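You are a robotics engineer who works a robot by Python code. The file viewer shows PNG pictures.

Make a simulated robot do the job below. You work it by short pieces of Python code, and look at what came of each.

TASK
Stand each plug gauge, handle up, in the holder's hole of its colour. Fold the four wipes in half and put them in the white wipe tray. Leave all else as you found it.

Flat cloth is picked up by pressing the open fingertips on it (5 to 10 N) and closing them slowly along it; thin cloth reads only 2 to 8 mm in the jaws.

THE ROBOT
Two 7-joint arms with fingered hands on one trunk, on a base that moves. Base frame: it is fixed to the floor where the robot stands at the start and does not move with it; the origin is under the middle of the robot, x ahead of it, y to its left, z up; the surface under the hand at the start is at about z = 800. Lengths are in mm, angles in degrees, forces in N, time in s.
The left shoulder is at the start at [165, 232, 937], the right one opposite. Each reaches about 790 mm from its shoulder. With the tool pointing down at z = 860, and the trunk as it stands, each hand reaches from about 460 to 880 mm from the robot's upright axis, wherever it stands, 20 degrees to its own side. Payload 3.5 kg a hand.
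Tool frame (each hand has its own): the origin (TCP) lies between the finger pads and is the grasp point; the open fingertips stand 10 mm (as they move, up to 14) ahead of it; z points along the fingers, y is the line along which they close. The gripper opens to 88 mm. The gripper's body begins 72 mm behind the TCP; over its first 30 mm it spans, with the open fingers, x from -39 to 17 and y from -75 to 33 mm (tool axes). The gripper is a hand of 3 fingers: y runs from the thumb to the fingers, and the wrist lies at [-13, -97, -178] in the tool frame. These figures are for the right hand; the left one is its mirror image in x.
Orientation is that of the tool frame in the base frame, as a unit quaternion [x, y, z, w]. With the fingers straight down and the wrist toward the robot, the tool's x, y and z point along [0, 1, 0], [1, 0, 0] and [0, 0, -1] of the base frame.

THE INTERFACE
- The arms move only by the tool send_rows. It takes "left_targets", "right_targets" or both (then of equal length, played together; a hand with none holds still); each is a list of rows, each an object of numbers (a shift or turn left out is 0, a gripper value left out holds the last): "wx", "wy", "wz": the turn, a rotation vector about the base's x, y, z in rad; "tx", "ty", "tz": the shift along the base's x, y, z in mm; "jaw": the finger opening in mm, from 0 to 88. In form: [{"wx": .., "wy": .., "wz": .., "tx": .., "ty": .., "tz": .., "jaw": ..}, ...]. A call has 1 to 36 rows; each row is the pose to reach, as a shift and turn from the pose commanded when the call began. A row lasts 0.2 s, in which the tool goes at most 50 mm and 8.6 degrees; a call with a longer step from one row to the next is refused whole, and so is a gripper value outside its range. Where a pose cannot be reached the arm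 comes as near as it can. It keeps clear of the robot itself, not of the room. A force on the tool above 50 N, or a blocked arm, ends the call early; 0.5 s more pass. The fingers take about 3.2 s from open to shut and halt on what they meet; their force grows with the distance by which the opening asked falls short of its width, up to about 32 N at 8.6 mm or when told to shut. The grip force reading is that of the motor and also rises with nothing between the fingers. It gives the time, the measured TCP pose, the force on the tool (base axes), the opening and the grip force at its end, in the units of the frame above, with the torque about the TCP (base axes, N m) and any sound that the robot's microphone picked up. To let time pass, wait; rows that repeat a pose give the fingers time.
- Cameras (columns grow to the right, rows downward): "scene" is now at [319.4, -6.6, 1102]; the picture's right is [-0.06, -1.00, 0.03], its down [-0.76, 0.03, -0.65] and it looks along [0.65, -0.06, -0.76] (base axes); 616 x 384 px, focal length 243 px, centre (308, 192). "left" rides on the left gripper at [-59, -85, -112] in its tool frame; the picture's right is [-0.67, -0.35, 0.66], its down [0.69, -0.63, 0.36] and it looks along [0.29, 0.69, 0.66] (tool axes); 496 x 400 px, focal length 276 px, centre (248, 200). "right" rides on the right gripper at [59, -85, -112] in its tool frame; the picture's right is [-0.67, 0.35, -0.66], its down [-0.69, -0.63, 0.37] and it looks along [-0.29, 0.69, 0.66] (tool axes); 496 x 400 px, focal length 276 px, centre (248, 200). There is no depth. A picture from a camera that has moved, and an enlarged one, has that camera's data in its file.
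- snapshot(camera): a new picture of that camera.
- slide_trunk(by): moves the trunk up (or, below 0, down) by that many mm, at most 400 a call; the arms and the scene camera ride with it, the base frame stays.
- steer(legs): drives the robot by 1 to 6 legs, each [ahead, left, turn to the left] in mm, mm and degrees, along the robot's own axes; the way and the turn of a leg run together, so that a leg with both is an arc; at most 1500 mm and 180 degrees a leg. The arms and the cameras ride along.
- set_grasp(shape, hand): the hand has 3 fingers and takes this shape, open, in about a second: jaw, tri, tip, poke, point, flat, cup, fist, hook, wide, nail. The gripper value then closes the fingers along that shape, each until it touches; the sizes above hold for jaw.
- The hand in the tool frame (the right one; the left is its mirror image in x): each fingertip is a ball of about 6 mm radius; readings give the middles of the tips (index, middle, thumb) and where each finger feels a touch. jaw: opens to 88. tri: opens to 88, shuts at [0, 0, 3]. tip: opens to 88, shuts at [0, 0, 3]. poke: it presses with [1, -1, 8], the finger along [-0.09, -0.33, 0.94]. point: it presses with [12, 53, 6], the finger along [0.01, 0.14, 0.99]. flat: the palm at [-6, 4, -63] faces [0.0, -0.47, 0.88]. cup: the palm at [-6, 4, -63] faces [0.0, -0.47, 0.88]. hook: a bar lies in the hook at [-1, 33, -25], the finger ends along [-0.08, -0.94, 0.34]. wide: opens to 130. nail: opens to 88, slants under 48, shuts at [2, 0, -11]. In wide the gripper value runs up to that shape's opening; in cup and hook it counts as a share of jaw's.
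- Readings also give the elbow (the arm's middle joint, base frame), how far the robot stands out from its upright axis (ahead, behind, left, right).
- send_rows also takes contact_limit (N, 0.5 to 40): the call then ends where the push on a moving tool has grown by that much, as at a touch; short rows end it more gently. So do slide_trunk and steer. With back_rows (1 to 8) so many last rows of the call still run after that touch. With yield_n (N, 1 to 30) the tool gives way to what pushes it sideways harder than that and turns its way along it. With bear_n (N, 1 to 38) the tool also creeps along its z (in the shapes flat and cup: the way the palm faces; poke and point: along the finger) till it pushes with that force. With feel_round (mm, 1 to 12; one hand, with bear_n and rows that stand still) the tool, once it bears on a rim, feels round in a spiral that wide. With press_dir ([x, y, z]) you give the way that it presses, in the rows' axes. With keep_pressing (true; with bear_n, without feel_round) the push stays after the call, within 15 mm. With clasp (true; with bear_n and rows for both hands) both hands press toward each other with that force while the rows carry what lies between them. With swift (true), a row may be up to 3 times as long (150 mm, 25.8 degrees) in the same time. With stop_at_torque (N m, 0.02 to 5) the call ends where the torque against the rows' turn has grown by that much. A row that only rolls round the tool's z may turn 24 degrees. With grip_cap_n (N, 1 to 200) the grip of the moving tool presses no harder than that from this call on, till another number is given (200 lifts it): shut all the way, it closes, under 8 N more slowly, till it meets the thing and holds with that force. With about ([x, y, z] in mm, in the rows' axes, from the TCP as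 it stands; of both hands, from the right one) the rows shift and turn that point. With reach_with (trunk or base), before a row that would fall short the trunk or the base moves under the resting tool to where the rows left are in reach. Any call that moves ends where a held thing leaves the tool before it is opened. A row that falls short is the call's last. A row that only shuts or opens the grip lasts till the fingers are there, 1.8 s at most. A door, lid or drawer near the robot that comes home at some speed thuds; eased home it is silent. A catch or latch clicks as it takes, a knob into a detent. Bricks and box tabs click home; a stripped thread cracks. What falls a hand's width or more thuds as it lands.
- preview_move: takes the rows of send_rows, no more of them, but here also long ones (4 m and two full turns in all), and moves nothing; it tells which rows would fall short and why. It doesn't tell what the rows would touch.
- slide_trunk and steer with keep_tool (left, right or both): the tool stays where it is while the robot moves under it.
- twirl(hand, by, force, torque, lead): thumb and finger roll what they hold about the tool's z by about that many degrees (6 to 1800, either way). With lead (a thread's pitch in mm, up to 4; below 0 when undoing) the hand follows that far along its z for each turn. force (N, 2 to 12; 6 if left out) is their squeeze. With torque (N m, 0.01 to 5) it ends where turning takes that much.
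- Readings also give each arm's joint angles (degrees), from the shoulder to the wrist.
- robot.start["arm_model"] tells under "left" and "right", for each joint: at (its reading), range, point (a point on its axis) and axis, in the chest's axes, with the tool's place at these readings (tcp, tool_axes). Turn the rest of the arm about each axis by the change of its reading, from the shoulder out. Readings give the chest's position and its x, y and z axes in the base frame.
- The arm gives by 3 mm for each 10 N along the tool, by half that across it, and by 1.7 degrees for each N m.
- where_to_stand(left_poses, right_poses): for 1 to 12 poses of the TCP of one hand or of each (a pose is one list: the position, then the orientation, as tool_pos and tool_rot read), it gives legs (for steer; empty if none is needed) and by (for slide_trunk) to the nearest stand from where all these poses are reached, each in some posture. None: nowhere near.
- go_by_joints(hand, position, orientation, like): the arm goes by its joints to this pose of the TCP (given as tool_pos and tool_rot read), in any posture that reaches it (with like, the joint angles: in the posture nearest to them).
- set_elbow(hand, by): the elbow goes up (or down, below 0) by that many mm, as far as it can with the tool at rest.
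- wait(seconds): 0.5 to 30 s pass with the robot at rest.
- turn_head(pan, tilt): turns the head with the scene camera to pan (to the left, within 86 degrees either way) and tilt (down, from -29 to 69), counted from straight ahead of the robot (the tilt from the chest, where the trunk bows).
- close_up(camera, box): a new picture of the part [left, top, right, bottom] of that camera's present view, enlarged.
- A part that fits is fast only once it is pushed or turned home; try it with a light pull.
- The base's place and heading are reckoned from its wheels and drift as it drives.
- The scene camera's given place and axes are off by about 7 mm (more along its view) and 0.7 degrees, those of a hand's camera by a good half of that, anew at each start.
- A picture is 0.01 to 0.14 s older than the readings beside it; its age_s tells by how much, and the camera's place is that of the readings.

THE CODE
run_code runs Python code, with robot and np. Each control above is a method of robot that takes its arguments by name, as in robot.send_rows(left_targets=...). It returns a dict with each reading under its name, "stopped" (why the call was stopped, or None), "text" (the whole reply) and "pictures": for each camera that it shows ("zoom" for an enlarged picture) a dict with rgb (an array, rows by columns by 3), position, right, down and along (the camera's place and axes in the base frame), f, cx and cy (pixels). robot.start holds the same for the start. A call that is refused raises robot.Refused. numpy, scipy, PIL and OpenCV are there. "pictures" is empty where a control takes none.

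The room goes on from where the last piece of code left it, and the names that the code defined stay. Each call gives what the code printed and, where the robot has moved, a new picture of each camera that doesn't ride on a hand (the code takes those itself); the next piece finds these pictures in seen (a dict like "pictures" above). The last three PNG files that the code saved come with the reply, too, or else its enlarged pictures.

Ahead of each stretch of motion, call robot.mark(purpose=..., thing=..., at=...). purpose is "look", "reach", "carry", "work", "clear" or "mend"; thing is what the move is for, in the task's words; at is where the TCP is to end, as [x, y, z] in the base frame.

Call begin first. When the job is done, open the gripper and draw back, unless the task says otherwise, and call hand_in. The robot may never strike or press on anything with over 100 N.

Request:
begin()

```text
The code runs in /workdir/runs/start0.
time: 0.0
left_tool_pos: [496.5, 259.3, 1014.6]
left_tool_rot: [0.708, 0.707, -0.001, 0.0]
left_contact_force: [0.0, 0.0, 0.0]
left_torque: [0.0, 0.0, 0.0]
left_gripper_width: 87.8
left_finger_force: 0.1
left_shape: jaw
left_fingertips: [[-4.8, 49.2, 2.1], [8.7, 49.4, 2.9], [-0.4, -49.6, 0.2]]
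left_joint angles: [118.8, 93.4, -40.8, 119.0, 141.7, -127.3, 101.5]
left_elbow: [289.0, 488.0, 1039.0]
right_tool_pos: [540.7, -214.2, 1018.2]
right_tool_rot: [0.707, 0.707, -0.001, -0.001]
right_contact_force: [0.0, 0.0, 0.0]
right_torque: [0.0, 0.0, 0.0]
right_gripper_width: 87.5
right_finger_force: 0.0
right_shape: jaw
right_fingertips: [[5.2, 48.3, 1.7], [-9.6, 50.1, 3.3], [0.4, -49.6, 1.1]]
right_joint angles: [155.5, 87.0, -88.6, 112.4, -116.1, 105.7, -155.4]
right_elbow: [293.0, -454.0, 1101.0]
trunk travel left (down, up): [-41.0, 414.0]
robot x, y, heading: [-0.1, -1.0, 0.3]
stands out: [600.0, 250.0, 560.0, 520.0]
chest position: [105.3, 0.2, 935.1]
chest axes: [[0.8994, -0.0001, -0.4371], [0.0, 1.0, -0.0002], [0.4371, 0.0001, 0.8994]]
head pan, tilt: [-3.9, 23.8]
at 0 s; pictures: scene
```

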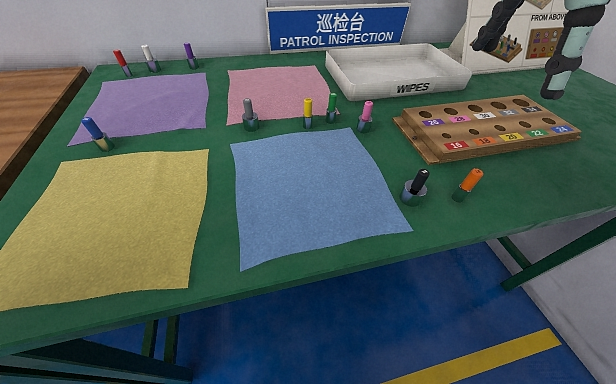

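```python
import json
from PIL import Image
print({k:(v if k not in('pictures','text') else None) for k,v in robot.start.items()})
p=robot.start['pictures']['scene']
print({k:v for k,v in p.items() if k!='rgb'})
def save(pic,name,scale=1):
    im=Image.fromarray(np.asarray(pic['rgb']).astype('uint8'))
    if scale!=1: im=im.resize((im.width*scale,im.height*scale),Image.LANCZOS)
    im.save(name)
r=robot.snapshot(camera='left'); L0=r['pictures']['left']; save(L0,'l0.png',2)
r=robot.snapshot(camera='right'); R0=r['pictures']['right']; save(R0,'r0.png',2)
r=robot.snapshot(camera='scene'); S0=r['pictures']['scene']; save(S0,'s0.png',2)
```

```text
{'stopped': None, 'text': None, 'time': 0.0, 'left_tool_pos': [496.5, 259.3, 1014.6], 'left_tool_rot': [0.708, 0.707, -0.001, 0.0], 'left_contact_force': [0.0, 0.0, 0.0], 'left_torque': [0.0, 0.0, 0.0], 'left_gripper_width': 87.8, 'left_finger_force': 0.1, 'left_shape': 'jaw', 'left_fingertips': [[-4.8, 49.2, 2.1], [8.7, 49.4, 2.9], [-0.4, -49.6, 0.2]], 'left_joint angles': [118.8, 93.4, -40.8, 119.0, 141.7, -127.3, 101.5], 'left_elbow': [289.0, 488.0, 1039.0], 'right_tool_pos': [540.7, -214.2, 1018.2], 'right_tool_rot': [0.707, 0.707, -0.001, -0.001], 'right_contact_force': [0.0, 0.0, 0.0], 'right_torque': [0.0, 0.0, 0.0], 'right_gripper_width': 87.5, 'right_finger_force': 0.0, 'right_shape': 'jaw', 'right_fingertips': [[5.2, 48.3, 1.7], [-9.6, 50.1, 3.3], [0.4, -49.6, 1.1]], 'right_joint angles': [155.5, 87.0, -88.6, 112.4, -116.1, 105.7, -155.4], 'right_elbow': [293.0, -454.0, 1101.0], 'trunk travel left (down, up)': [-41.0, 414.0], 'robot x, y, heading': [-0.1, -1.0, 0.3], 'stands out': [600.0, 250.0, 560.0, 520.0], 'chest position': [105.3, 0.2, 935.1], 'chest axes': [[0.8994, -0.0001, -0.4371], [0.0, 1.0, -0.0002], [0.4371,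 0.0001, 0.8994]], 'head pan, tilt': [-3.9, 23.8], 'pictures': None, 'arm_model': {'left': {'at': [118.83, 93.41, -40.81, 119.0, 141.73, -127.28, 101.51], 'range': [[-66.0, 170.0], [-23.0, 147.0], [-147.0, 147.0], [2.0, 144.0], [-164.0, 164.0], [-164.0, 164.0], [-172.0, 172.0]], 'point': [[35.1, 172.8, -0.3], [52.5, 231.5, 28.0], [71.1, 312.3, 64.0], [120.1, 488.1, 173.3], [133.7, 430.1, 248.5], [146.0, 271.9, 360.7], [195.1, 271.8, 335.8]], 'axis': [[0.0015, -0.9553, -0.2957], [-0.4862, -0.2591, 0.8346], [-0.2067, -0.8939, -0.3979], [0.9604, -0.1076, -0.2571], [-0.0633, 0.814, -0.5773], [-0.8301, 0.1742, -0.5297], [-0.8914, 0.0015, 0.4532]], 'slides': [False, False, False, False, False, False, False], 'tcp': [311.1, 258.9, 243.5], 'tool_axes': [[0.0017, 1.0, 0.0], [0.8984, -0.0015, 0.4392], [0.4392, -0.0007, -0.8984]]}, 'right': {'at': [155.54, 86.99, -88.56, 112.43, -116.07, 105.71, -155.38], 'range': [[-66.0, 170.0], [-23.0, 147.0], [-147.0, 147.0], [2.0, 144.0], [-164.0, 164.0], [-164.0, 164.0], [-172.0, 172.0]], 'point': [[35.2, -173.2, -0.3], [43.2, -229.3, 36.1], [55.9, -301.9, 88.3], [95.9, -454.5, 231.1], [129.4, -391.9, 295.7], [184.1, -227.2, 383.2], [233.1, -227.2, 358.4]], 'axis': [[-0.0014, -0.9554, 0.2954], [0.9121, -0.1222, -0.3912], [0.1403, -0.8038, 0.5782], [-0.9215, 0.1076, 0.3731], [0.2812, 0.8476, 0.4501], [0.283, 0.7872, -0.5479], [0.8919, -0.0001, -0.4523]], 'slides': [False, False, False, False, False, False, False], 'tcp': [349.3, -214.5, 266.2], 'tool_axes': [[0.0002, 1.0, 0.0], [0.898, -0.0002, 0.4401], [0.4401, 0.0, -0.898]]}}}
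{'position': array([ 319.4,   -6.6, 1102. ]), 'right': array([-0.0611, -0.9977,  0.0298]), 'down': array([-0.7617,  0.0273, -0.6474]), 'along': array([ 0.6451, -0.0623, -0.7616]), 'f': 243.4, 'cx': 308.0, 'cy': 192.0, 'age_s': 0.027}
at 0 s; pictures: l0.png, r0.png, s0.png
```

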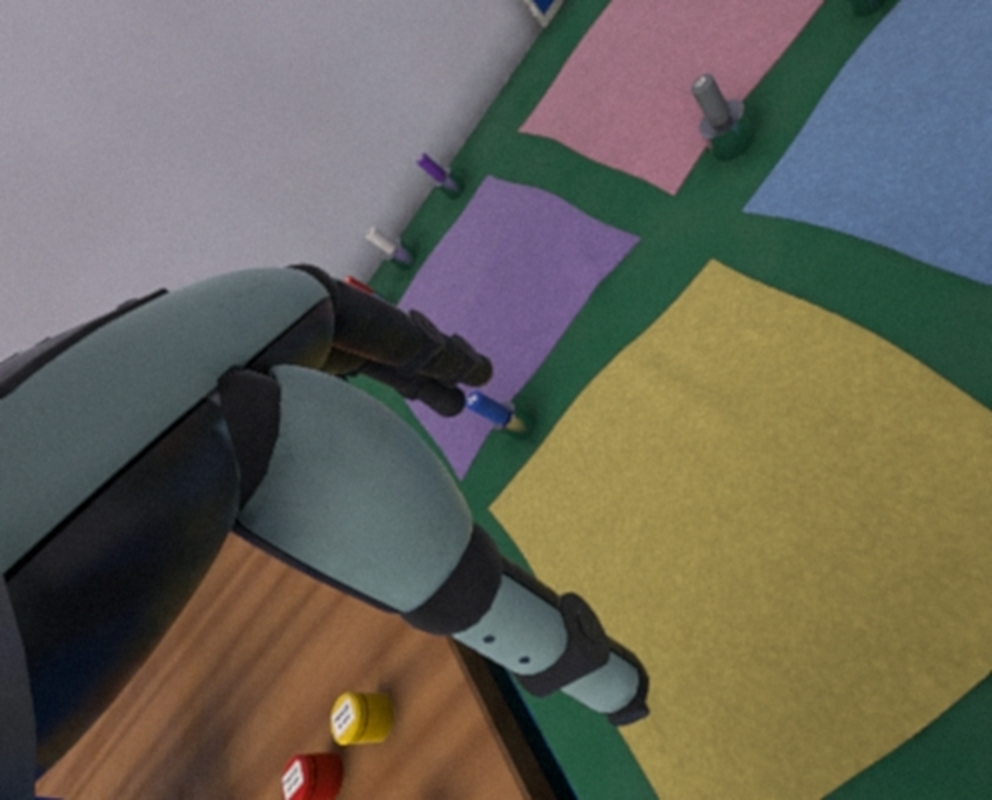

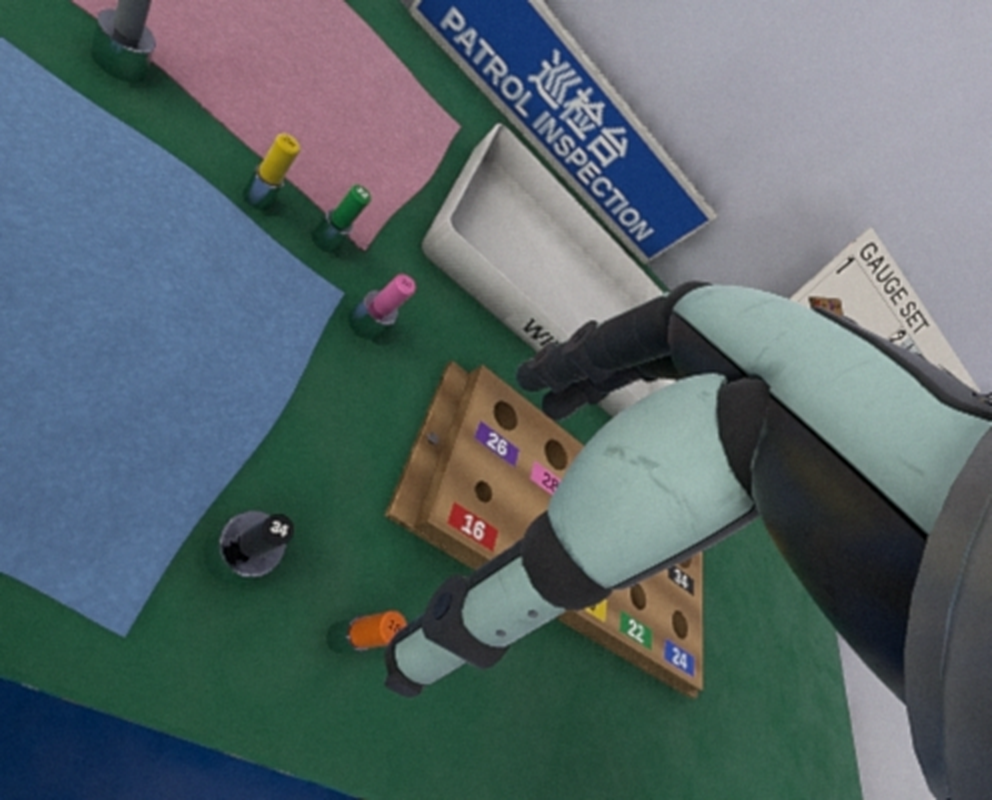

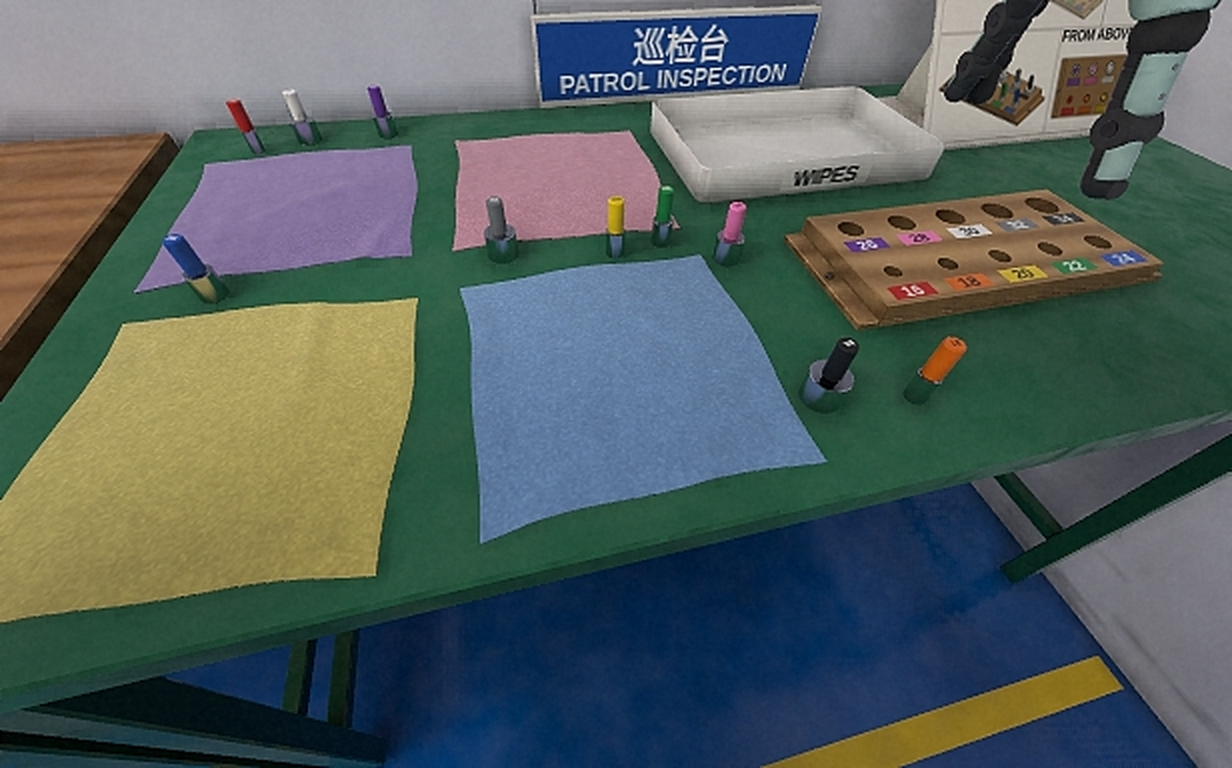

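```python
def zoom(cam,box,name):
    r=robot.close_up(camera=cam,box=box)
    z=r['pictures']['zoom']; save(z,name); return z
Z1=zoom('scene',[385,70,595,200],'z1.png')
Z2=zoom('scene',[440,0,616,110],'z2.png')
Z3=zoom('scene',[385,150,505,225],'z3.png')
print({k:v for k,v in Z1.items() if k!='rgb'},Z1['rgb'].shape)
```

```text
{'position': array([ 319.4,   -6.6, 1102. ]), 'right': array([-0.0611, -0.9977,  0.0298]), 'down': array([-0.7617,  0.0273, -0.6474]), 'along': array([ 0.6451, -0.0623, -0.7616]), 'f': 714.0, 'cx': -225.9, 'cy': 359.2, 'age_s': 0.027} (384, 616, 3)
at 0 s; pictures: z1.png, z2.png, z3.png
```

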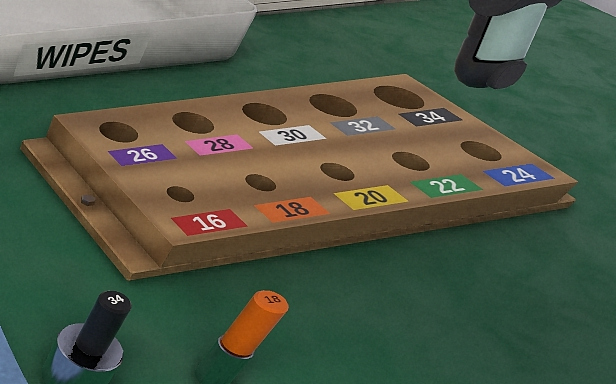

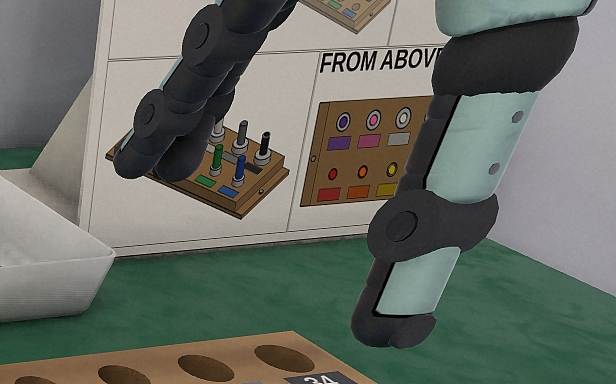

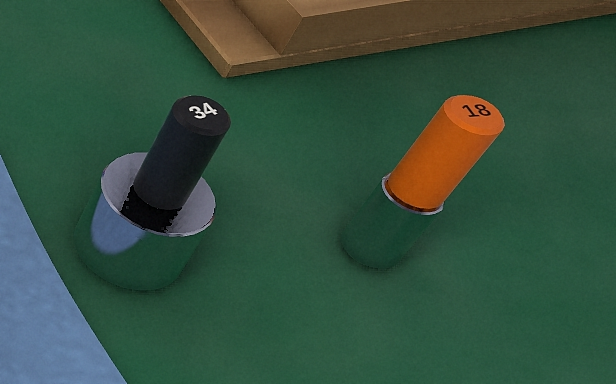

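```python
Z4=zoom('scene',[230,85,390,145],'z4.png')
Z5=zoom('scene',[100,30,220,90],'z5.png')
Z6=zoom('scene',[55,100,145,165],'z6.png')
def ray(p,u,v):
    d=np.array(p['along'])+np.array(p['right'])*(u-p['cx'])/p['f']+np.array(p['down'])*(v-p['cy'])/p['f']
    return np.array(p['position'],float),d/np.linalg.norm(d)
def onz(p,u,v,z):
    o,d=ray(p,u,v); return o+d*(z-o[2])/d[2]
def proj(p,X):
    q=np.array(X,float)-np.array(p['position'])
    M=np.array([p['right'],p['down'],p['along']]).T
    a=np.linalg.solve(M,q)
    return np.array([p['cx']+p['f']*a[0]/a[2],p['cy']+p['f']*a[1]/a[2]])
def tri(obs):
    A=np.zeros((3,3));b=np.zeros(3);rs=[]
    for p,u,v in obs:
        o,d=ray(p,u,v);P=np.eye(3)-np.outer(d,d);A+=P;b+=P@o;rs.append((o,d,P))
    X=np.linalg.solve(A,b)
    return X,[round(float(np.linalg.norm(P@(X-o))),1) for o,d,P in rs]
np.set_printoptions(precision=1,suppress=True)
# cloth corners
print('blue fr',tri([(S0,701/2,256/2),(R0,344/2,294/2)]))
print('blue nr',tri([(S0,826/2,461/2),(R0,125/2,637/2)]))
print('blue fl',tri([(S0,461/2,289/2),(L0,743/2,210/2)]))
print('yel fr',tri([(S0,417/2,298/2),(L0,714/2,260/2)]))
print('yel fl',tri([(S0,122/2,324/2),(L0,490/2,511/2)]))
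print('pur nr',tri([(S0,411/2,256/2),(L0,640/2,239/2)]))
print('pur fr',tri([(S0,411/2,146/2),(L0,489/2,177/2)]))
print('pink fr',tri([(S0,630/2,131/2),(R0,460/2,127/2)]))
print('blk top',tri([(Z3,202,112),(R0,280/2,527/2)]))
print('hole16',tri([(Z1,180,194),(R0,484/2,491/2)]))
print('hole26',tri([(Z1,118,131),(R0,505/2,415/2)]))
print('hole24',tri([(Z1,481,150),(R0,680/2,624/2)]))
```

```text
blue fr (array([ 783.1, -141.6,  776.8]), [0.4, 0.4])
blue nr (array([ 507.2, -191.5,  780.4]), [0.6, 0.6])
blue fl (array([694.4, 106.3, 810.2]), [4.6, 4.6])
yel fr (array([679.4, 143.3, 811.9]), [4.1, 4.1])
yel fl (array([661.9, 392.9, 802.1]), [4.0, 4.0])
pur nr (array([747.3, 162.8, 811.1]), [5.0, 5.0])
pur fr (array([986.4, 211.3, 815.6]), [5.9, 5.9])
pink fr (array([1125.5,  -88.3,  772.7]), [0.2, 0.2])
blk top (array([ 572.1, -207.7,  844. ]), [0.3, 0.3])
hole16 (array([ 714.2, -326.3,  803.1]), [0.5, 0.5])
hole26 (array([ 792.5, -311. ,  804. ]), [0.6, 0.6])
hole24 (array([ 762.9, -590.3,  803.7]), [1.7, 1.7])
at 0 s; pictures: z4.png, z5.png, z6.png
```

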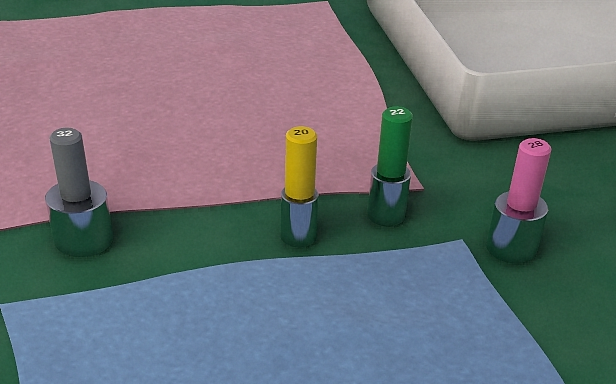

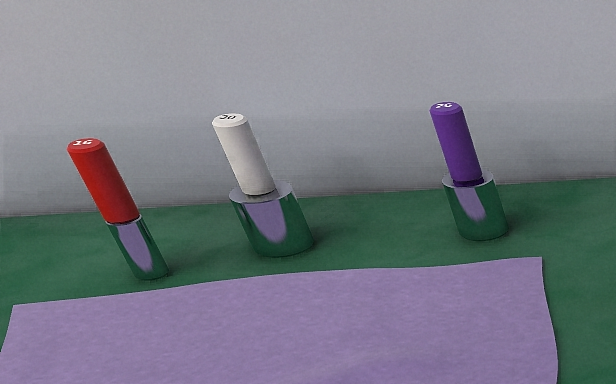

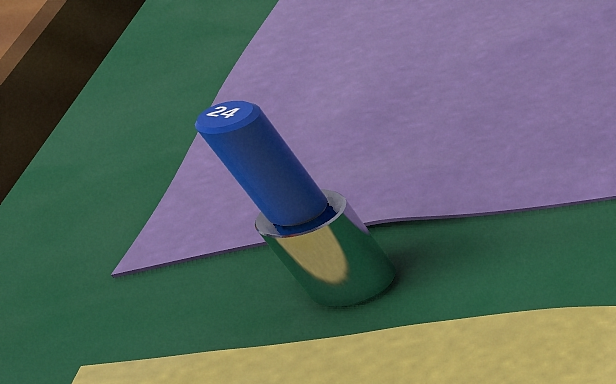

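```python
RZ1=zoom('right',[20,0,220,180],'rz1.png')
RZ2=zoom('right',[180,160,370,360],'rz2.png')
RZ3=zoom('right',[40,220,230,360],'rz3.png')
for z in (RZ1,RZ2,RZ3): print(z['f'],z['cx'],z['cy'],z['rgb'].shape)
print({k:v for k,v in R0.items() if k!='rgb'})
print({k:v for k,v in L0.items() if k!='rgb'})
```

```text
612.5 532.4 444.4 (400, 496, 3)
551.2 194.0 80.0 (400, 496, 3)
719.5 543.0 -34.9 (400, 496, 3)
{'position': array([ 454.9, -155.5, 1130.6]), 'right': array([ 0.4, -0.7,  0.7]), 'down': array([-0.6, -0.7, -0.4]), 'along': array([ 0.7, -0.3, -0.7]), 'f': 275.6, 'cx': 248.0, 'cy': 200.0, 'age_s': 0.033}
{'position': array([ 412.1,  201. , 1128.1]), 'right': array([-0.4, -0.7, -0.7]), 'down': array([-0.6,  0.7, -0.4]), 'along': array([ 0.7,  0.3, -0.7]), 'f': 275.6, 'cx': 248.0, 'cy': 200.0, 'age_s': 0.035}
at 0 s; pictures: rz1.png, rz2.png, rz3.png
```

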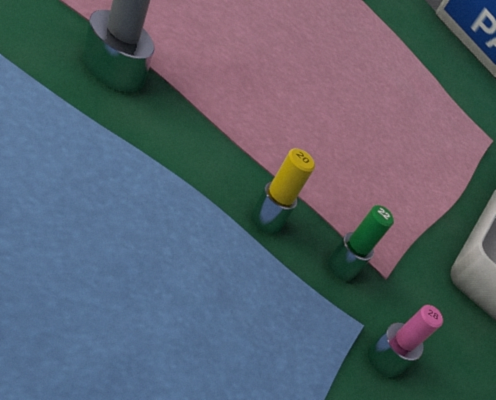

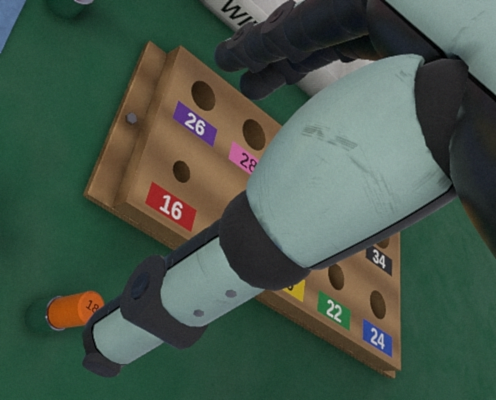

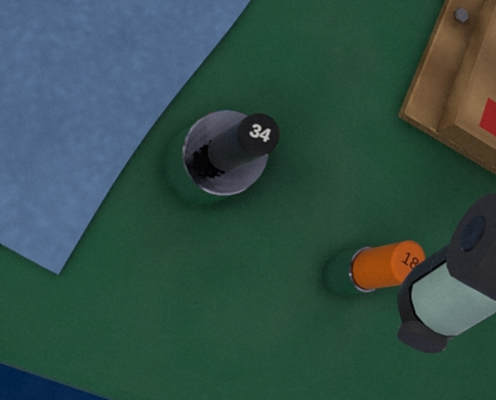

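```python
LZ1=zoom('left',[160,50,340,190],'lz1.png')
LZ2=zoom('left',[300,10,440,150],'lz2.png')
LZ3=zoom('left',[190,160,320,280],'lz3.png')
for z in (LZ1,LZ2,LZ3): print(z['f'],z['cx'],z['cy'],z['rgb'].shape)
```

```text
759.4 242.5 420.4 (400, 496, 3)
787.4 -100.6 542.9 (400, 496, 3)
918.7 224.7 133.3 (400, 496, 3)
at 0 s; pictures: lz1.png, lz2.png, lz3.png
```

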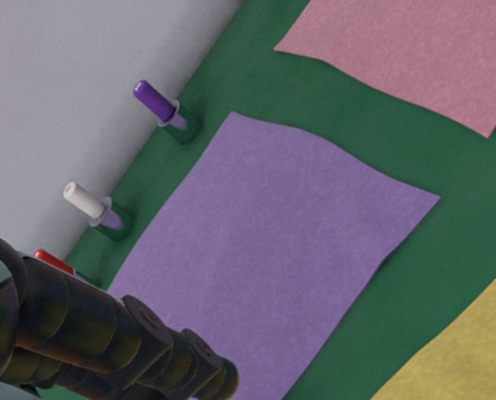

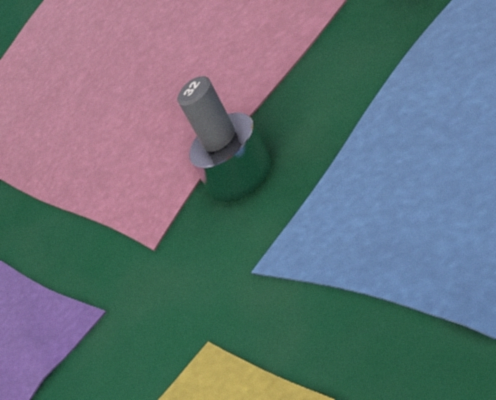

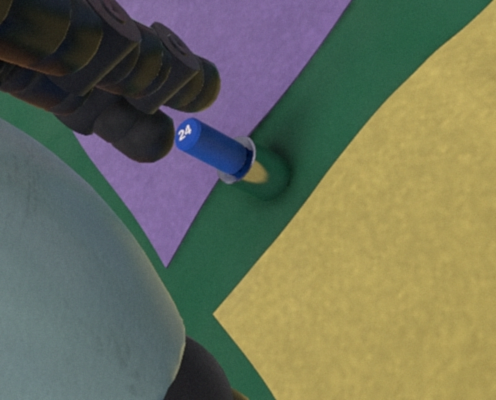

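```python
from scipy.optimize import least_squares
from scipy.spatial.transform import Rotation as Rot
CAL={c:np.zeros(6) for c in('scene','left','right')}
def camM(p):
    M=np.array([p['right'],p['down'],p['along']],float).T
    U,_,Vt=np.linalg.svd(M); return U@Vt
def corr(p,cam,c=None):
    c=CAL[cam] if c is None else c
    M=camM(p); pos=np.array(p['position'],float)+M@c[:3]; M2=M@Rot.from_rotvec(np.radians(c[3:6])).as_matrix()
    q=dict(p); q['position']=pos;q['right'],q['down'],q['along']=M2.T; return q
OBS=[] # name,cam,pic,u,v,sigma(px)
def ob(name,cam,pic,u,v,s=None):
    if s is None: s=max(0.7,0.35*pic['f']/260)
    OBS.append((name,cam,{k:v_ for k,v_ in pic.items() if k!='rgb'},u,v,s))
S='scene'
for n,u,v in [('c_blue_fr',701,256),('c_blue_nr',826,461),('c_blue_fl',461,289),('c_blue_nl',481,543),('c_yel_fr',417,298),('c_yel_fl',122,324),('c_yel_nr',377,576),('c_pur_nr',411,256),('c_pur_fr',411,146),('c_pur_fl',204,164),('c_pur_nl',135,292),('c_pink_fr',630,131),('c_pink_fl',456,141),('c_pink_nl',453,250),('c_pink_nr',680,228)]:
    ob(n,S,S0,u/2,v/2)
for n,z,u,v in [('c_blue_fr',Z4,462,240),('c_pink_nr',Z4,423,189),('c_blue_fl',Z4,0,305),('c_pink_fr',Z4,328,2),('c_pur_fr',Z5,541,257),('c_pur_fl',Z5,14,305),('c_pur_nl',Z6,112,274),('c_yel_fl',Z6,80,366),
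  ('g34',Z3,201,113),('g18',Z3,474,113),('g32',Z4,65.5,133),('g20',Z4,301,132),('g22',Z4,397,112),('g28',Z4,534.5,145),('g16',Z5,85.5,143),('g30',Z5,229,118),('g26',Z5,446,106),('g24',Z6,226,114),
  ('h16',Z1,180,194),('h18',Z1,260.5,182.5),('h20',Z1,337,171.5),('h22',Z1,410.5,161),('h24',Z1,481,150.5),('h26',Z1,118.5,131.5),('h28',Z1,193,122.5),('h30',Z1,264,114),('h32',Z1,333,105.5),('h34',Z1,398.5,97.5),('screw',Z1,88,199)]:
    ob(n,S,z,u,v)
for n,z,u,v in [('c_blue_fr',RZ1,363,324),('c_pink_nr',RZ1,387,278),('c_pink_fr',RZ1,492,142),('g20',RZ1,301,159),('g22',RZ1,383,215),('g28',RZ1,432,315),
  ('h16',RZ2,181.5,171.5),('h26',RZ2,203,95),('h28',RZ2,254,134),('h22',RZ2,336,277),('h24',RZ2,378,304),('screw',RZ2,132,118),('g34',RZ3,260,133),('c_blue_nr',RZ3,59,274),('g18',RZ3,409,261)]:
    ob(n,'right',z,u,v)
for n,z,u,v in [('c_pur_fr',LZ1,232,111),('c_pur_nr',LZ1,440,198),('c_pink_fl',LZ1,274,49),('c_pink_nl',LZ1,488,138),('g26',LZ1,139,87),('g30',LZ1,70,190),('g32',LZ2,192,89),('c_blue_fl',LZ2,252,272),('c_pink_nl',LZ2,155,249),('c_pur_nr',LZ2,105,312),('c_yel_fr',LZ2,208,342),('g24',LZ3,186,133),('c_pur_nl',LZ3,167,267),('c_yel_fl',LZ3,213,314)]:
    ob(n,'left',z,u,v)
PRI=[] # (name, xyz, sigma)
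def solve(verbose=True,zt0=(800,15)):
    global PT,ZT,HG,ZH
    names=sorted({o[0] for o in OBS}); idx={n:i for i,n in enumerate(names)}
    X0=[]
    for n in names:
        o=[o for o in OBS if o[0]==n][0]
        X0.append(onz(o[2],o[3],o[4],795+(65 if n[0]=='g' else 20 if n[0]=='h' else 0)))
    cams=['scene','left','right']
    def res(x):
        cs={c:x[6*i:6*i+6] for i,c in enumerate(cams)}; zt,hg,zh=x[18:21]; P=x[21:].reshape(-1,3); r=[]
        cache={}
        for n,c,p,u,v,s in OBS:
            k=(c,tuple(p['position']),tuple(p['along']))
            if k not in cache:
                q=corr(p,c,cs[c]); cache[k]=(q['position'],np.array([q['right'],q['down'],q['along']]))
            o,M=cache[k]; a=M@(P[idx[n]]-o)
            r+= [(p['cx']+p['f']*a[0]/a[2]-u)/s,(p['cy']+p['f']*a[1]/a[2]-v)/s]
        for n in names:
            z=P[idx[n]][2]
            if n.startswith('c_'): r.append((z-zt-1.5)/1.0)
            elif n[0]=='g': r.append((z-zt-hg)/0.3)
            elif n[0]=='h': r.append((z-zh)/0.2)
        for n,X,s in PRI: r+=list((P[idx[n]]-X)/s)
        r+=list(cs['scene'][:3]/np.array([4,4,7]))+list(cs['scene'][3:]/0.5)
        for c in cams[1:]: r+=list(cs[c][:3]/np.array([2.5,2.5,4]))+list(cs[c][3:]/0.3)
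        r.append((zt-zt0[0])/zt0[1])
        return np.array(r)
    x0=np.r_[CAL['scene'],CAL['left'],CAL['right'],795,65,815,np.array(X0).ravel()]
    s=least_squares(res,x0,loss='soft_l1',f_scale=2)
    x=s.x
    for i,c in enumerate(cams): CAL[c]=x[6*i:6*i+6]
    ZT,HG,ZH=x[18:21]; PT={n:x[21:].reshape(-1,3)[idx[n]] for n in names}
    cov=np.linalg.inv(s.jac.T@s.jac); sd=np.sqrt(np.diag(cov))
    if verbose:
        for c in cams: print(c,np.round(CAL[c],2).tolist())
        print('zt,hg,zh',x[18:21],sd[18:21],'rms',np.sqrt(np.mean(s.fun[:2*len(OBS)]**2)))
        for n in names: print(n,PT[n],sd[21+3*idx[n]:24+3*idx[n]])
        rr=s.fun[:2*len(OBS)].reshape(-1,2)
        for o,e in zip(OBS,rr):
            if np.abs(e).max()>2: print('  big',o[0],o[1],e)
solve()
```

```text
scene [3.44, -4.83, -1.54, -0.01, 0.25, 0.3]
left [-0.09, 0.56, 6.82, -0.26, -0.05, -0.23]
right [-0.74, 1.09, -5.27, -0.01, -0.23, 0.24]
zt,hg,zh [799.5  62.2 826. ] [5.2 1.1 5.3] rms 0.3649069732181538
c_blue_fl [708.5 106.7 800.9] [5.3 2.4 5.2]
c_blue_fr [ 758.4 -138.8  801.1] [5.9 3.  5.3]
c_blue_nl [451.   58.6 801. ] [3.1 2.3 5.3]
c_blue_nr [ 499.1 -186.9  801. ] [3.3 3.1 5.3]
c_pink_fl [1036.   156.7  801. ] [9.8 3.5 5.3]
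c_pink_fr [1069.1  -91.5  800.8] [10.4  3.3  5.3]
c_pink_nl [771.2 122.7 801.1] [6.1 2.7 5.3]
c_pink_nr [ 810.4 -125.4  800.8] [6.6 3.  5.3]
c_pur_fl [968.4 459.8 801. ] [9.3 6.7 5.3]
c_pur_fr [1021.8  215.5  801.2] [9.7 3.9 5.3]
c_pur_nl [711.9 407.4 800.9] [5.7 5.6 5.3]
c_pur_nr [764.5 164.2 801. ] [6.  2.9 5.3]
c_yel_fl [668.7 393.6 800.9] [5.1 5.4 5.3]
c_yel_fr [695.3 144.6 801.2] [5.2 2.7 5.3]
c_yel_nr [433.7 119.  801. ] [3.  2.6 5.3]
g16 [1005.3  408.3  861.7] [9.7 6.  4.6]
g18 [ 556.7 -281.6  861.7] [3.7 4.1 4.6]
g20 [763.9 -47.9 861.8] [5.8 2.4 4.6]
g22 [784.2 -99.8 861.7] [6.1 2.7 4.6]
g24 [706.1 332.6 861.7] [5.4 4.5 4.6]
g26 [1056.9  253.4  861.7] [10.1  4.3  4.6]
g28 [ 750.9 -165.3  861.7] [5.7 3.1 4.6]
g30 [1037.7  353.8  861.7] [10.1  5.4  4.6]
g32 [765.   69.6 861.8] [5.8 2.3 4.6]
g34 [ 560.  -202.3  861.7] [3.7 3.2 4.6]
h16 [ 690.8 -312.5  826. ] [5.4 4.9 5.3]
h18 [ 701.7 -374.   826. ] [5.8 5.9 5.3]
h20 [ 712.7 -435.4  826. ] [6.  6.8 5.3]
h22 [ 723.3 -497.2  826. ] [6.1 7.7 5.3]
h24 [ 735.3 -559.5  826. ] [6.4 8.8 5.3]
h26 [ 765.2 -299.2  826. ] [6.3 4.8 5.3]
h28 [ 776.3 -361.   826. ] [6.6 5.7 5.3]
h30 [ 786.6 -422.   826. ] [7.  6.7 5.3]
h32 [ 797.6 -484.   826. ] [7.2 7.7 5.3]
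h34 [ 808.5 -545.2  826. ] [7.5 8.7 5.3]
screw [ 708.7 -262.3  809.5] [5.6 4.3 5.5]
at 0 s; pictures: none, as the robot has not moved
```

```python
Sc=corr(S0,'scene')
th=np.radians(10.2)
def uv(X): return np.array([X[0]*np.cos(th)+X[1]*np.sin(th),-X[0]*np.sin(th)+X[1]*np.cos(th),X[2]])
for n,(u,v) in dict(e1=(0,692),e2=(600,555),e3=(1000,456),e4=(1232,402),bl=(193,131),l2=(0,402),br=(900,84),r1=(1160,139),r2=(1232,178)).items():
    X=onz(Sc,u/2,v/2,800); print(n,X,uv(X))
for n,(u,v) in dict(legbl=(300,712),legr=(1015,580),x=(380,760)).items():
    X=onz(Sc,u/2,v/2,0); print(n,X,uv(X))
for n in PT: print(n,uv(PT[n]))
ZT1=zoom('scene',[315,25,485,115],'zt.png')
q=[0.7071,0.7071,0,0]
print(robot.where_to_stand(left_poses=[[1005,408,845]+q])['text'])
print(robot.where_to_stand(right_poses=[list(PT[n][:2])+[850]+q for n in ['g18','g34','g28','g22','g20','g32','h18','h34','h24','h32']])['text'])
```

```text
e1 [384.9 298.1 800. ] [431.6 225.2 800. ]
e2 [439.3 -17.  800. ] [429.4 -94.5 800. ]
e3 [ 497.7 -321.9  800. ] [ 432.9 -404.9  800. ]
e4 [ 539.3 -554.   800. ] [ 432.7 -640.7  800. ]
bl [1068.9  522.   800. ] [1144.4  324.5  800. ]
l2 [583.3 435.3 800. ] [651.2 325.1 800. ]
br [1275.6 -603.5  800. ] [1148.6 -819.8  800. ]
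r1 [1046.9 -921.8  800. ] [  867.1 -1092.7   800. ]
r2 [ 922.  -924.3  800. ] [  743.7 -1073.    800. ]
legbl [481.6 537.7   0. ] [569.2 443.9   0. ]
legr [ 635.1 -975.8    0. ] [  452.3 -1072.9     0. ]
x [399.5 373.1   0. ] [459.2 296.5   0. ]
c_blue_fl [716.2 -20.5 800.9]
c_blue_fr [ 721.8 -270.9  801.1]
c_blue_nl [454.2 -22.2 801. ]
c_blue_nr [ 458.1 -272.4  801. ]
c_pink_fl [1047.4  -29.2  801. ]
c_pink_fr [1036.  -279.4  800.8]
c_pink_nl [780.8 -15.9 801.1]
c_pink_nr [ 775.4 -266.9  800.8]
c_pur_fl [1034.6  281.1  801. ]
c_pur_fr [1043.8   31.1  801.2]
c_pur_nl [772.8 274.9 800.9]
c_pur_nr [781.5  26.3 801. ]
c_yel_fl [727.8 268.9 800.9]
c_yel_fr [710.   19.2 801.2]
c_yel_nr [447.9  40.3 801. ]
g16 [1061.7  223.9  861.7]
g18 [ 498.  -375.7  861.7]
g20 [ 743.3 -182.4  861.8]
g22 [ 754.1 -237.1  861.7]
g24 [753.8 202.3 861.7]
g26 [1085.1   62.2  861.7]
g28 [ 709.7 -295.6  861.7]
g30 [1084.   164.5  861.7]
g32 [765.2 -67.  861.8]
g34 [ 515.3 -298.2  861.7]
h16 [ 624.5 -429.9  826. ]
h18 [ 624.4 -492.3  826. ]
h20 [ 624.3 -554.8  826. ]
h22 [ 623.8 -617.4  826. ]
h24 [ 624.6 -680.8  826. ]
h26 [ 700.1 -430.   826. ]
h28 [ 700.1 -492.7  826. ]
h30 [ 699.4 -554.6  826. ]
h32 [ 699.3 -617.6  826. ]
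h34 [ 699.1 -679.7  826. ]
screw [ 651.  -383.6  809.5]
legs: [[300.0, 75.0, 0.0], [0.0, 0.0, -15.0]]
by: 100.0
legs: [[0.0, -150.0, 0.0], [0.0, 0.0, 30.0]]
by: 0.0
at 0 s; pictures: scene, zt.png
```

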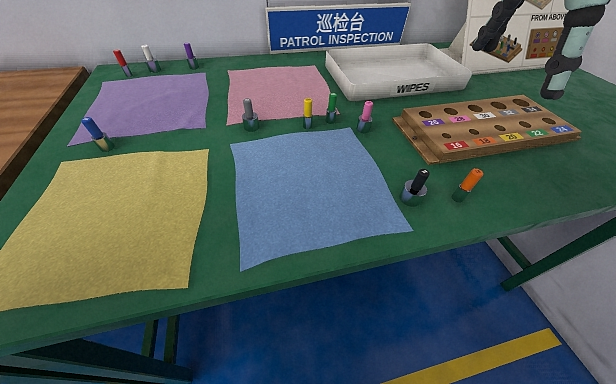

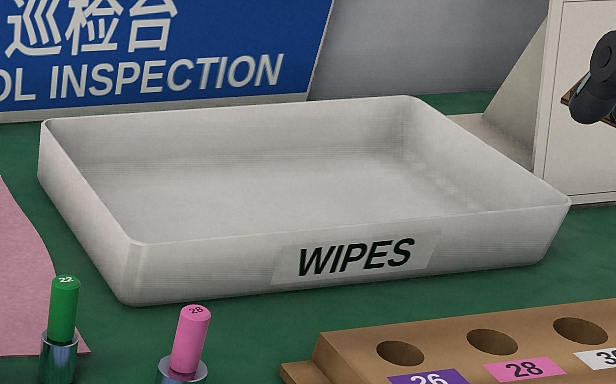

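```python
Zc=corr(ZT1,'scene')
for n,(u,v) in dict(bnl=(128,306),bnr=(533,265),bfl=(40,182)).items(): print(n,uv(onz(Zc,u,v,800)))
for h in (840,845,850):
    print(h,[uv(onz(Zc,u,v,h)) for u,v in [(134,245),(574,202),(40,119),(411,95)]])
print(tri([(Zc,40,120),(corr(R0,'right'),500/2,124/2)]),tri([(Zc,135,244),(corr(R0,'right'),422/2,243/2)]))
# arm model
AM=robot.start['arm_model']
def fk(side,qd,all_=False):
    m=AM[side]; R=np.eye(3); t=np.zeros(3); pts=[]
    for i in range(7):
        a=np.array(m['axis'][i]);a=a/np.linalg.norm(a);p=np.array(m['point'][i])
        pts.append(R@p+t)
        Ri=Rot.from_rotvec(a*np.radians(qd[i]-m['at'][i])).as_matrix()
        t=t+R@(p-Ri@p);R=R@Ri
    T=np.array(m['tool_axes'])
    out=(R@np.array(m['tcp'])+t,R@T.T)
    return out+(pts,) if all_ else out
C=np.array(robot.start['chest axes']).T; cp=np.array(robot.start['chest position'])
for s in('left','right'):
    p,R,pts=fk(s,AM[s]['at'],True)
    print(s,C@p+cp,np.round(C@R,2).tolist(),[ (C@x+cp).round().tolist() for x in pts])
r=robot.preview_move(right_targets=[dict(tx=808-540.7,ty=-545+214,tz=855-1018)]); print(r['text'])
print(r.keys())
```

```text
bnl [ 824.4 -310.8  800. ]
bnr [ 821.5 -627.7  800. ]
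bfl [1021.7 -308.5  800. ]
840 [array([ 828.4, -309.5,  840. ]), array([ 831.1, -645. ,  840. ]), array([1041.1, -310.8,  840. ]), array([1041.1, -644.7,  840. ])]
845 [array([ 818.8, -305. ,  845. ]), array([ 821.4, -634.1,  845. ]), array([1027.4, -306.2,  845. ]), array([1027.5, -633.8,  845. ])]
850 [array([ 809.1, -300.4,  850. ]), array([ 811.7, -623.3,  850. ]), array([1013.8, -301.7,  850. ]), array([1013.8, -623. ,  850. ])]
(array([1069.2, -120.5,  842.2]), [0.8, 0.8]) (array([ 801.8, -147.3,  866.1]), [9.3, 9.3])
left [ 491.5  259.1 1018.1] [[0.0, 1.0, 0.0], [1.0, -0.0, -0.0], [-0.0, 0.0, -1.0]] [[137.0, 173.0, 919.0], [165.0, 232.0, 937.0], [197.0, 312.0, 962.0], [289.0, 488.0, 1038.0], [334.0, 430.0, 1100.0], [394.0, 272.0, 1196.0], [428.0, 272.0, 1152.0]]
right [ 535.8 -214.3 1021.9] [[0.0, 1.0, 0.0], [1.0, -0.0, -0.0], [-0.0, 0.0, -1.0]] [[137.0, -173.0, 919.0], [160.0, -229.0, 949.0], [194.0, -302.0, 990.0], [293.0, -454.0, 1101.0], [351.0, -392.0, 1145.0], [438.0, -227.0, 1199.0], [472.0, -227.0, 1156.0]]
right hand would fall short: row 1 (row 1: joint 1, 7 at its end (1 is at the shoulder); short by 251.0 mm and 0.0 degrees; no clear posture reaches the last pose from here; it does with the base 71.0 mm ahead and -71.0 to the left; with reach_with the robot looks for a place from which the rows are in reach)
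right fingertips at the last pose, as now bent (base frame): [[856.0, -540.0, 855.0], [857.0, -554.0, 854.0], [757.0, -545.0, 856.0]]
dict_keys(['stopped', 'text', 'right hand would fall short', 'right fingertips at the last pose, as now bent (base frame)', 'pictures'])
at 0 s; pictures: scene
```

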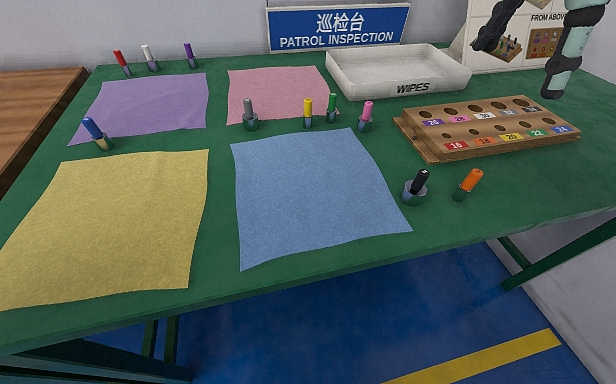

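```python
def Rdown(yaw=0,pitch=0,roll=0):
    # yaw about base z; pitch>0 leans fingers forward (about tool x); roll about tool y
    B=np.array([[0,1,0],[1,0,0],[0,0,-1.]])
    return Rot.from_euler('z',yaw,degrees=True).as_matrix()@Rot.from_euler('y',-pitch,degrees=True).as_matrix()@Rot.from_euler('x',roll,degrees=True).as_matrix()@B
AX={s:[np.array(a)/np.linalg.norm(a) for a in AM[s]['axis']] for s in AM}
def rod(a,t):
    K=np.array([[0,-a[2],a[1]],[a[2],0,-a[0]],[-a[1],a[0],0]]);return np.eye(3)+np.sin(t)*K+(1-np.cos(t))*K@K
TOFF={}
def fkj(side,q):
    m=AM[side];R=np.eye(3);t=np.zeros(3);P=[];A=[]
    for i in range(7):
        a=AX[side][i];p=np.array(m['point'][i]);P.append(R@p+t);A.append(R@a)
        Ri=rod(a,np.radians(q[i]-m['at'][i]));t=t+R@(p-Ri@p);R=R@Ri
    p=R@np.array(m['tcp'])+t;Rt=R@np.array(m['tool_axes']).T
    p=p+Rt@TOFF.get(side,np.zeros(3))
    P=np.array(P);A=np.array(A)
    J=np.vstack([np.cross(A,p-P).T,A.T*200])
    return p,Rt,J,P
for s in AM:
    p,R,J,P=fkj(s,AM[s]['at']); TOFF[s]=(C@R).T@(np.array(robot.start[s+'_tool_pos'])-(C@p+cp))
print(TOFF)
def ik(side,pos,R,q0,it=80,Cc=None,cpp=None):
    Cc=C if Cc is None else Cc; cpp=cp if cpp is None else cpp
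    pc=Cc.T@(np.array(pos,float)-cpp);Rc=Cc.T@R
    rg=np.array(AM[side]['range']);q=np.array(q0,float);mid=rg.mean(1);hw=(rg[:,1]-rg[:,0])/2
    for k in range(it):
        p,Rt,J,P=fkj(side,q)
        e=np.r_[pc-p,200*Rot.from_matrix(Rc@Rt.T).as_rotvec()]
        n=np.linalg.norm(e)
        if n>60:e*=60/n
        Jp=J.T@np.linalg.inv(J@J.T+25*np.eye(6))
        g=-((q-mid)/hw)**7*0.15 if k<it-15 else np.zeros(7)
        dq=Jp@e+(np.eye(7)-np.linalg.pinv(J)@J)@g
        q=np.clip(q+np.degrees(dq),rg[:,0]+1,rg[:,1]-1)
    p,Rt,J,P=fkj(side,q)
    err=np.linalg.norm(np.r_[pc-p,200*Rot.from_matrix(Rc@Rt.T).as_rotvec()])
    return q,err,min(np.min(q-rg[:,0]),np.min(rg[:,1]-q)),Cc@P[3]+cpp
for side,sg in(('left',1),('right',-1)):
  for yaw in(-30,0,30):
    print(side,'yaw(out+)',yaw)
    for y in(-200,0,150,300,450):
        row=''
        q=AM[side]['at']
        q=ik(side,[600,sg*y,845],Rdown(sg*yaw),q)[0]
        res={}
        for xs in(range(600,951,50),range(550,299,-50)):
            qq=q
            for x in xs:
                qq,e,m,el=ik(side,[x,sg*y,845],Rdown(sg*yaw),qq,it=35); res[x]=(f'{m:3.0f}' if e<1.5 else '  .')
        print(f'  y{y:5d}',' '.join(res[x] for x in sorted(res)))
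print('        ',' '.join(str(x) for x in range(300,951,50)))
```

```text
{'left': array([0.2, 5. , 3.5]), 'right': array([0.1, 4.9, 3.7])}
left yaw(out+) -30
  y -200  23  29  36  38  38  37  34  30  11   .   .   .   .   .
  y    0   .   .   2   9  18  28  39  52  61  55  23   .   .   .
  y  150   .   .   .   .   8  19  30  43  57  65  45   .   .   .
  y  300   .   .   .   5  16  26  36  49  53  57  34   .   .   .
  y  450   .   .   1  11  18  18  25  34  43  26   .   .   .   .
left yaw(out+) 0
  y -200   6  12  17  24  31  31  28  22   .   .   .   .   .   .
  y    0   .   2   7  13  21  30  40  47  49  50  26   .   .   .
  y  150   .   .   .   .   5  15  26  38  52  59  54   .   .   .
  y  300   .   .   .   .   7  17  28  40  53  69  53   .   .   .
  y  450   .   .   .   6  15  25  37  50  58  55  18   .   .   .
left yaw(out+) 30
  y -200   .   .   4   9  15  19   9   .   .   .   .   .   .   .
  y    0   .   .   .   4  10  16  24  31  37  41   .   .   .   .
  y  150   .   .   .   1  10  20  30  38  42  46  45   .   .   .
  y  300   .   .   .   .   5  15  26  39  52  58  52   .   .   .
  y  450   .   .   .   9  18  27  38  50  64  61  33   .   .   .
right yaw(out+) -30
  y -200  17  20  21  23  24  26  28  18   .   .   .   .   .   .
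  y    0   .   .   1   9  18  27  32  23  12   .   .   .   .   .
  y  150   .   .   .   .   7  18  14   6   .   .   .   .   .   .
  y  300   .   .   .   .   .   .   .   .   .   .   .   .   .   .
  y  450   .   .   .   .   .   .   .   .   .   .   .   .   .   .
right yaw(out+) 0
  y -200  12  15  17  18  20  22  25  24   .   .   .   .   .   .
  y    0   .   2   7  13  21  26  28  30  32  32  12   .   .   .
  y  150   .   .   .   .   5  15  26  35  35  27  15   .   .   .
  y  300   .   .   .   .   6  16  24  21  16   9   .   .   .   .
  y  450   .   .   .   .   .   .   .   .   .   .   .   .   .   .
right yaw(out+) 30
  y -200   8  10  12  14  17  19  10   .   .   .   .   .   .   .
  y    0  10  13  17  19  20  22  24  26  29  33   .   .   .   .
  y  150   .   .   .   1  10  20  27  29  31  34  38   .   .   .
  y  300   .   .   .   .   5  15  26  30  34  38  30   .   .   .
  y  450   .   .   .   9  17  26  30  28  25  20   6   .   .   .
         300 350 400 450 500 550 600 650 700 750 800 850 900 950
at 0 s; pictures: none, as the robot has not moved
```

```python
robot.mark(purpose='look',thing='room between the robot and the table',at=[540.7,-214.2,1018.2])
r=robot.turn_head(pan=0,tilt=62)
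print(r['text'])
S1=robot.snapshot(camera='scene')['pictures']['scene']; save(S1,'s1.png',2)
print({k:v for k,v in S1.items() if k!='rgb'})
```

```text
time: 1.4
left_tool_pos: [496.7, 259.6, 1014.8]
left_tool_rot: [0.708, 0.707, -0.002, -0.001]
left_contact_force: [0.1, -0.2, -0.2]
left_torque: [0.0, -0.01, 0.0]
left_gripper_width: 87.8
left_finger_force: 0.1
left_shape: jaw
left_fingertips: [[-4.8, 49.2, 2.1], [8.7, 49.4, 2.9], [-0.4, -49.6, 0.2]]
left_joint angles: [118.9, 93.4, -40.8, 118.9, 141.8, -127.3, 101.4]
left_elbow: [289.0, 488.0, 1039.0]
right_tool_pos: [540.9, -213.9, 1017.7]
right_tool_rot: [0.707, 0.707, -0.001, -0.001]
right_contact_force: [0.2, -0.3, 0.3]
right_torque: [0.01, 0.03, 0.06]
right_gripper_width: 87.8
right_finger_force: 0.1
right_shape: jaw
right_fingertips: [[5.2, 48.3, 1.7], [-9.6, 50.1, 3.3], [0.4, -49.6, 1.1]]
right_joint angles: [155.5, 86.9, -88.6, 112.4, -116.1, 105.7, -155.3]
right_elbow: [293.0, -454.0, 1101.0]
trunk travel left (down, up): [-41.0, 414.0]
robot x, y, heading: [-0.1, -1.0, 0.3]
stands out: [600.0, 250.0, 560.0, 520.0]
chest position: [105.2, 0.2, 935.1]
chest axes: [[0.8994, -0.0001, -0.4371], [0.0, 1.0, -0.0002], [0.4371, 0.0002, 0.8994]]
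head pan, tilt: [-0.1, 62.0]
{'position': array([ 265.5,    0.1, 1063.4]), 'right': array([-0., -1.,  0.]), 'down': array([-1.,  0., -0.]), 'along': array([ 0., -0., -1.]), 'f': 243.4, 'cx': 308.0, 'cy': 192.0, 'age_s': 0.037}
at 1 s; pictures: scene, s1.png
```

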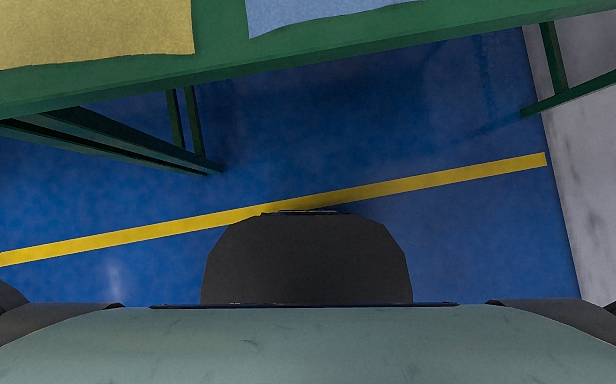

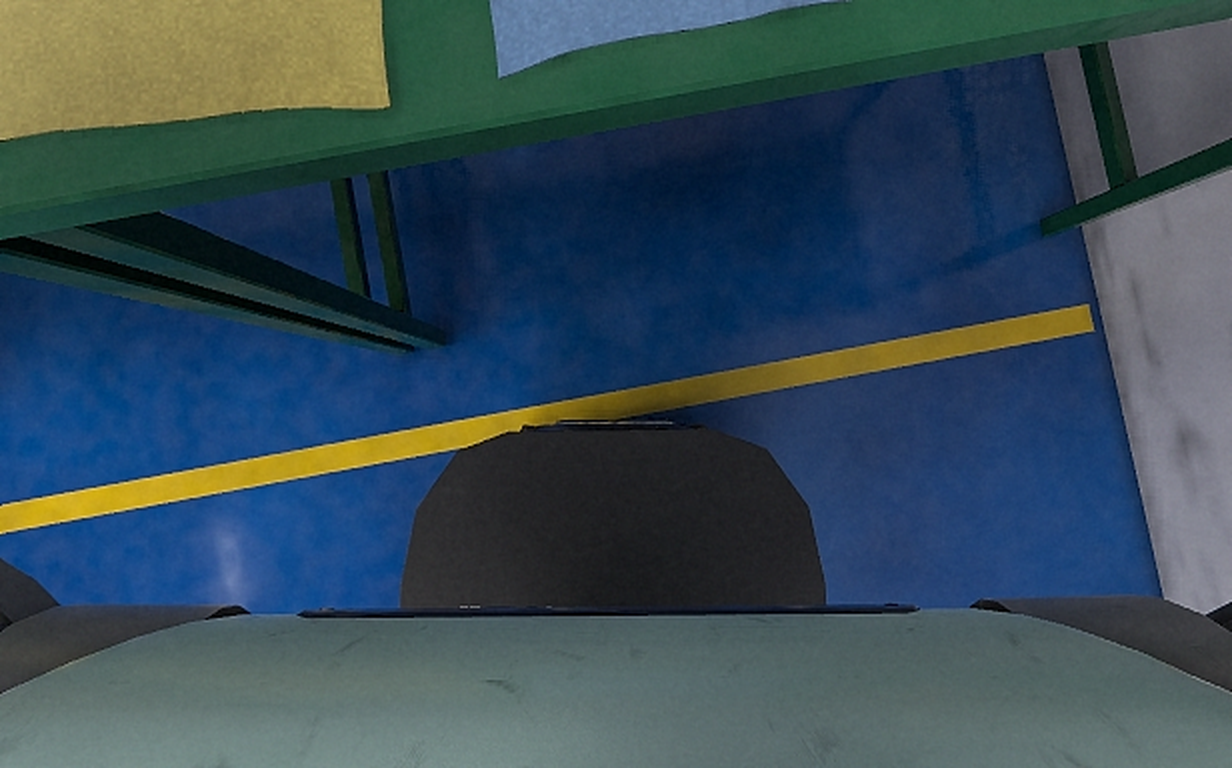

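```python
ZA=zoom('scene',[190,170,430,320],'za.png')
ZA2=zoom('scene',[250,180,370,255],'za2.png')
r=robot.turn_head(pan=0,tilt=36)
S2=robot.snapshot(camera='scene')['pictures']['scene']; save(S2,'s2.png',2)
print({k:np.round(v,4).tolist() for k,v in S2.items() if k!='rgb'})
print({k:np.round(v,4).tolist() for k,v in S1.items() if k!='rgb'})
```

```text
{'position': [305.1, 0.1, 1085.6], 'right': [-0.0011, -1.0, 0.0007], 'down': [-0.8835, 0.0006, -0.4684], 'along': [0.4684, -0.0011, -0.8835], 'f': 243.4, 'cx': 308.0, 'cy': 192.0, 'age_s': 0.04}
{'position': [265.5, 0.1, 1063.4], 'right': [-0.0011, -1.0, 0.0007], 'down': [-0.9993, 0.0011, -0.0361], 'along': [0.0361, -0.0007, -0.9993], 'f': 243.4, 'cx': 308.0, 'cy': 192.0, 'age_s': 0.037}
at 3 s; pictures: scene, za.png, za2.png, s2.png
```

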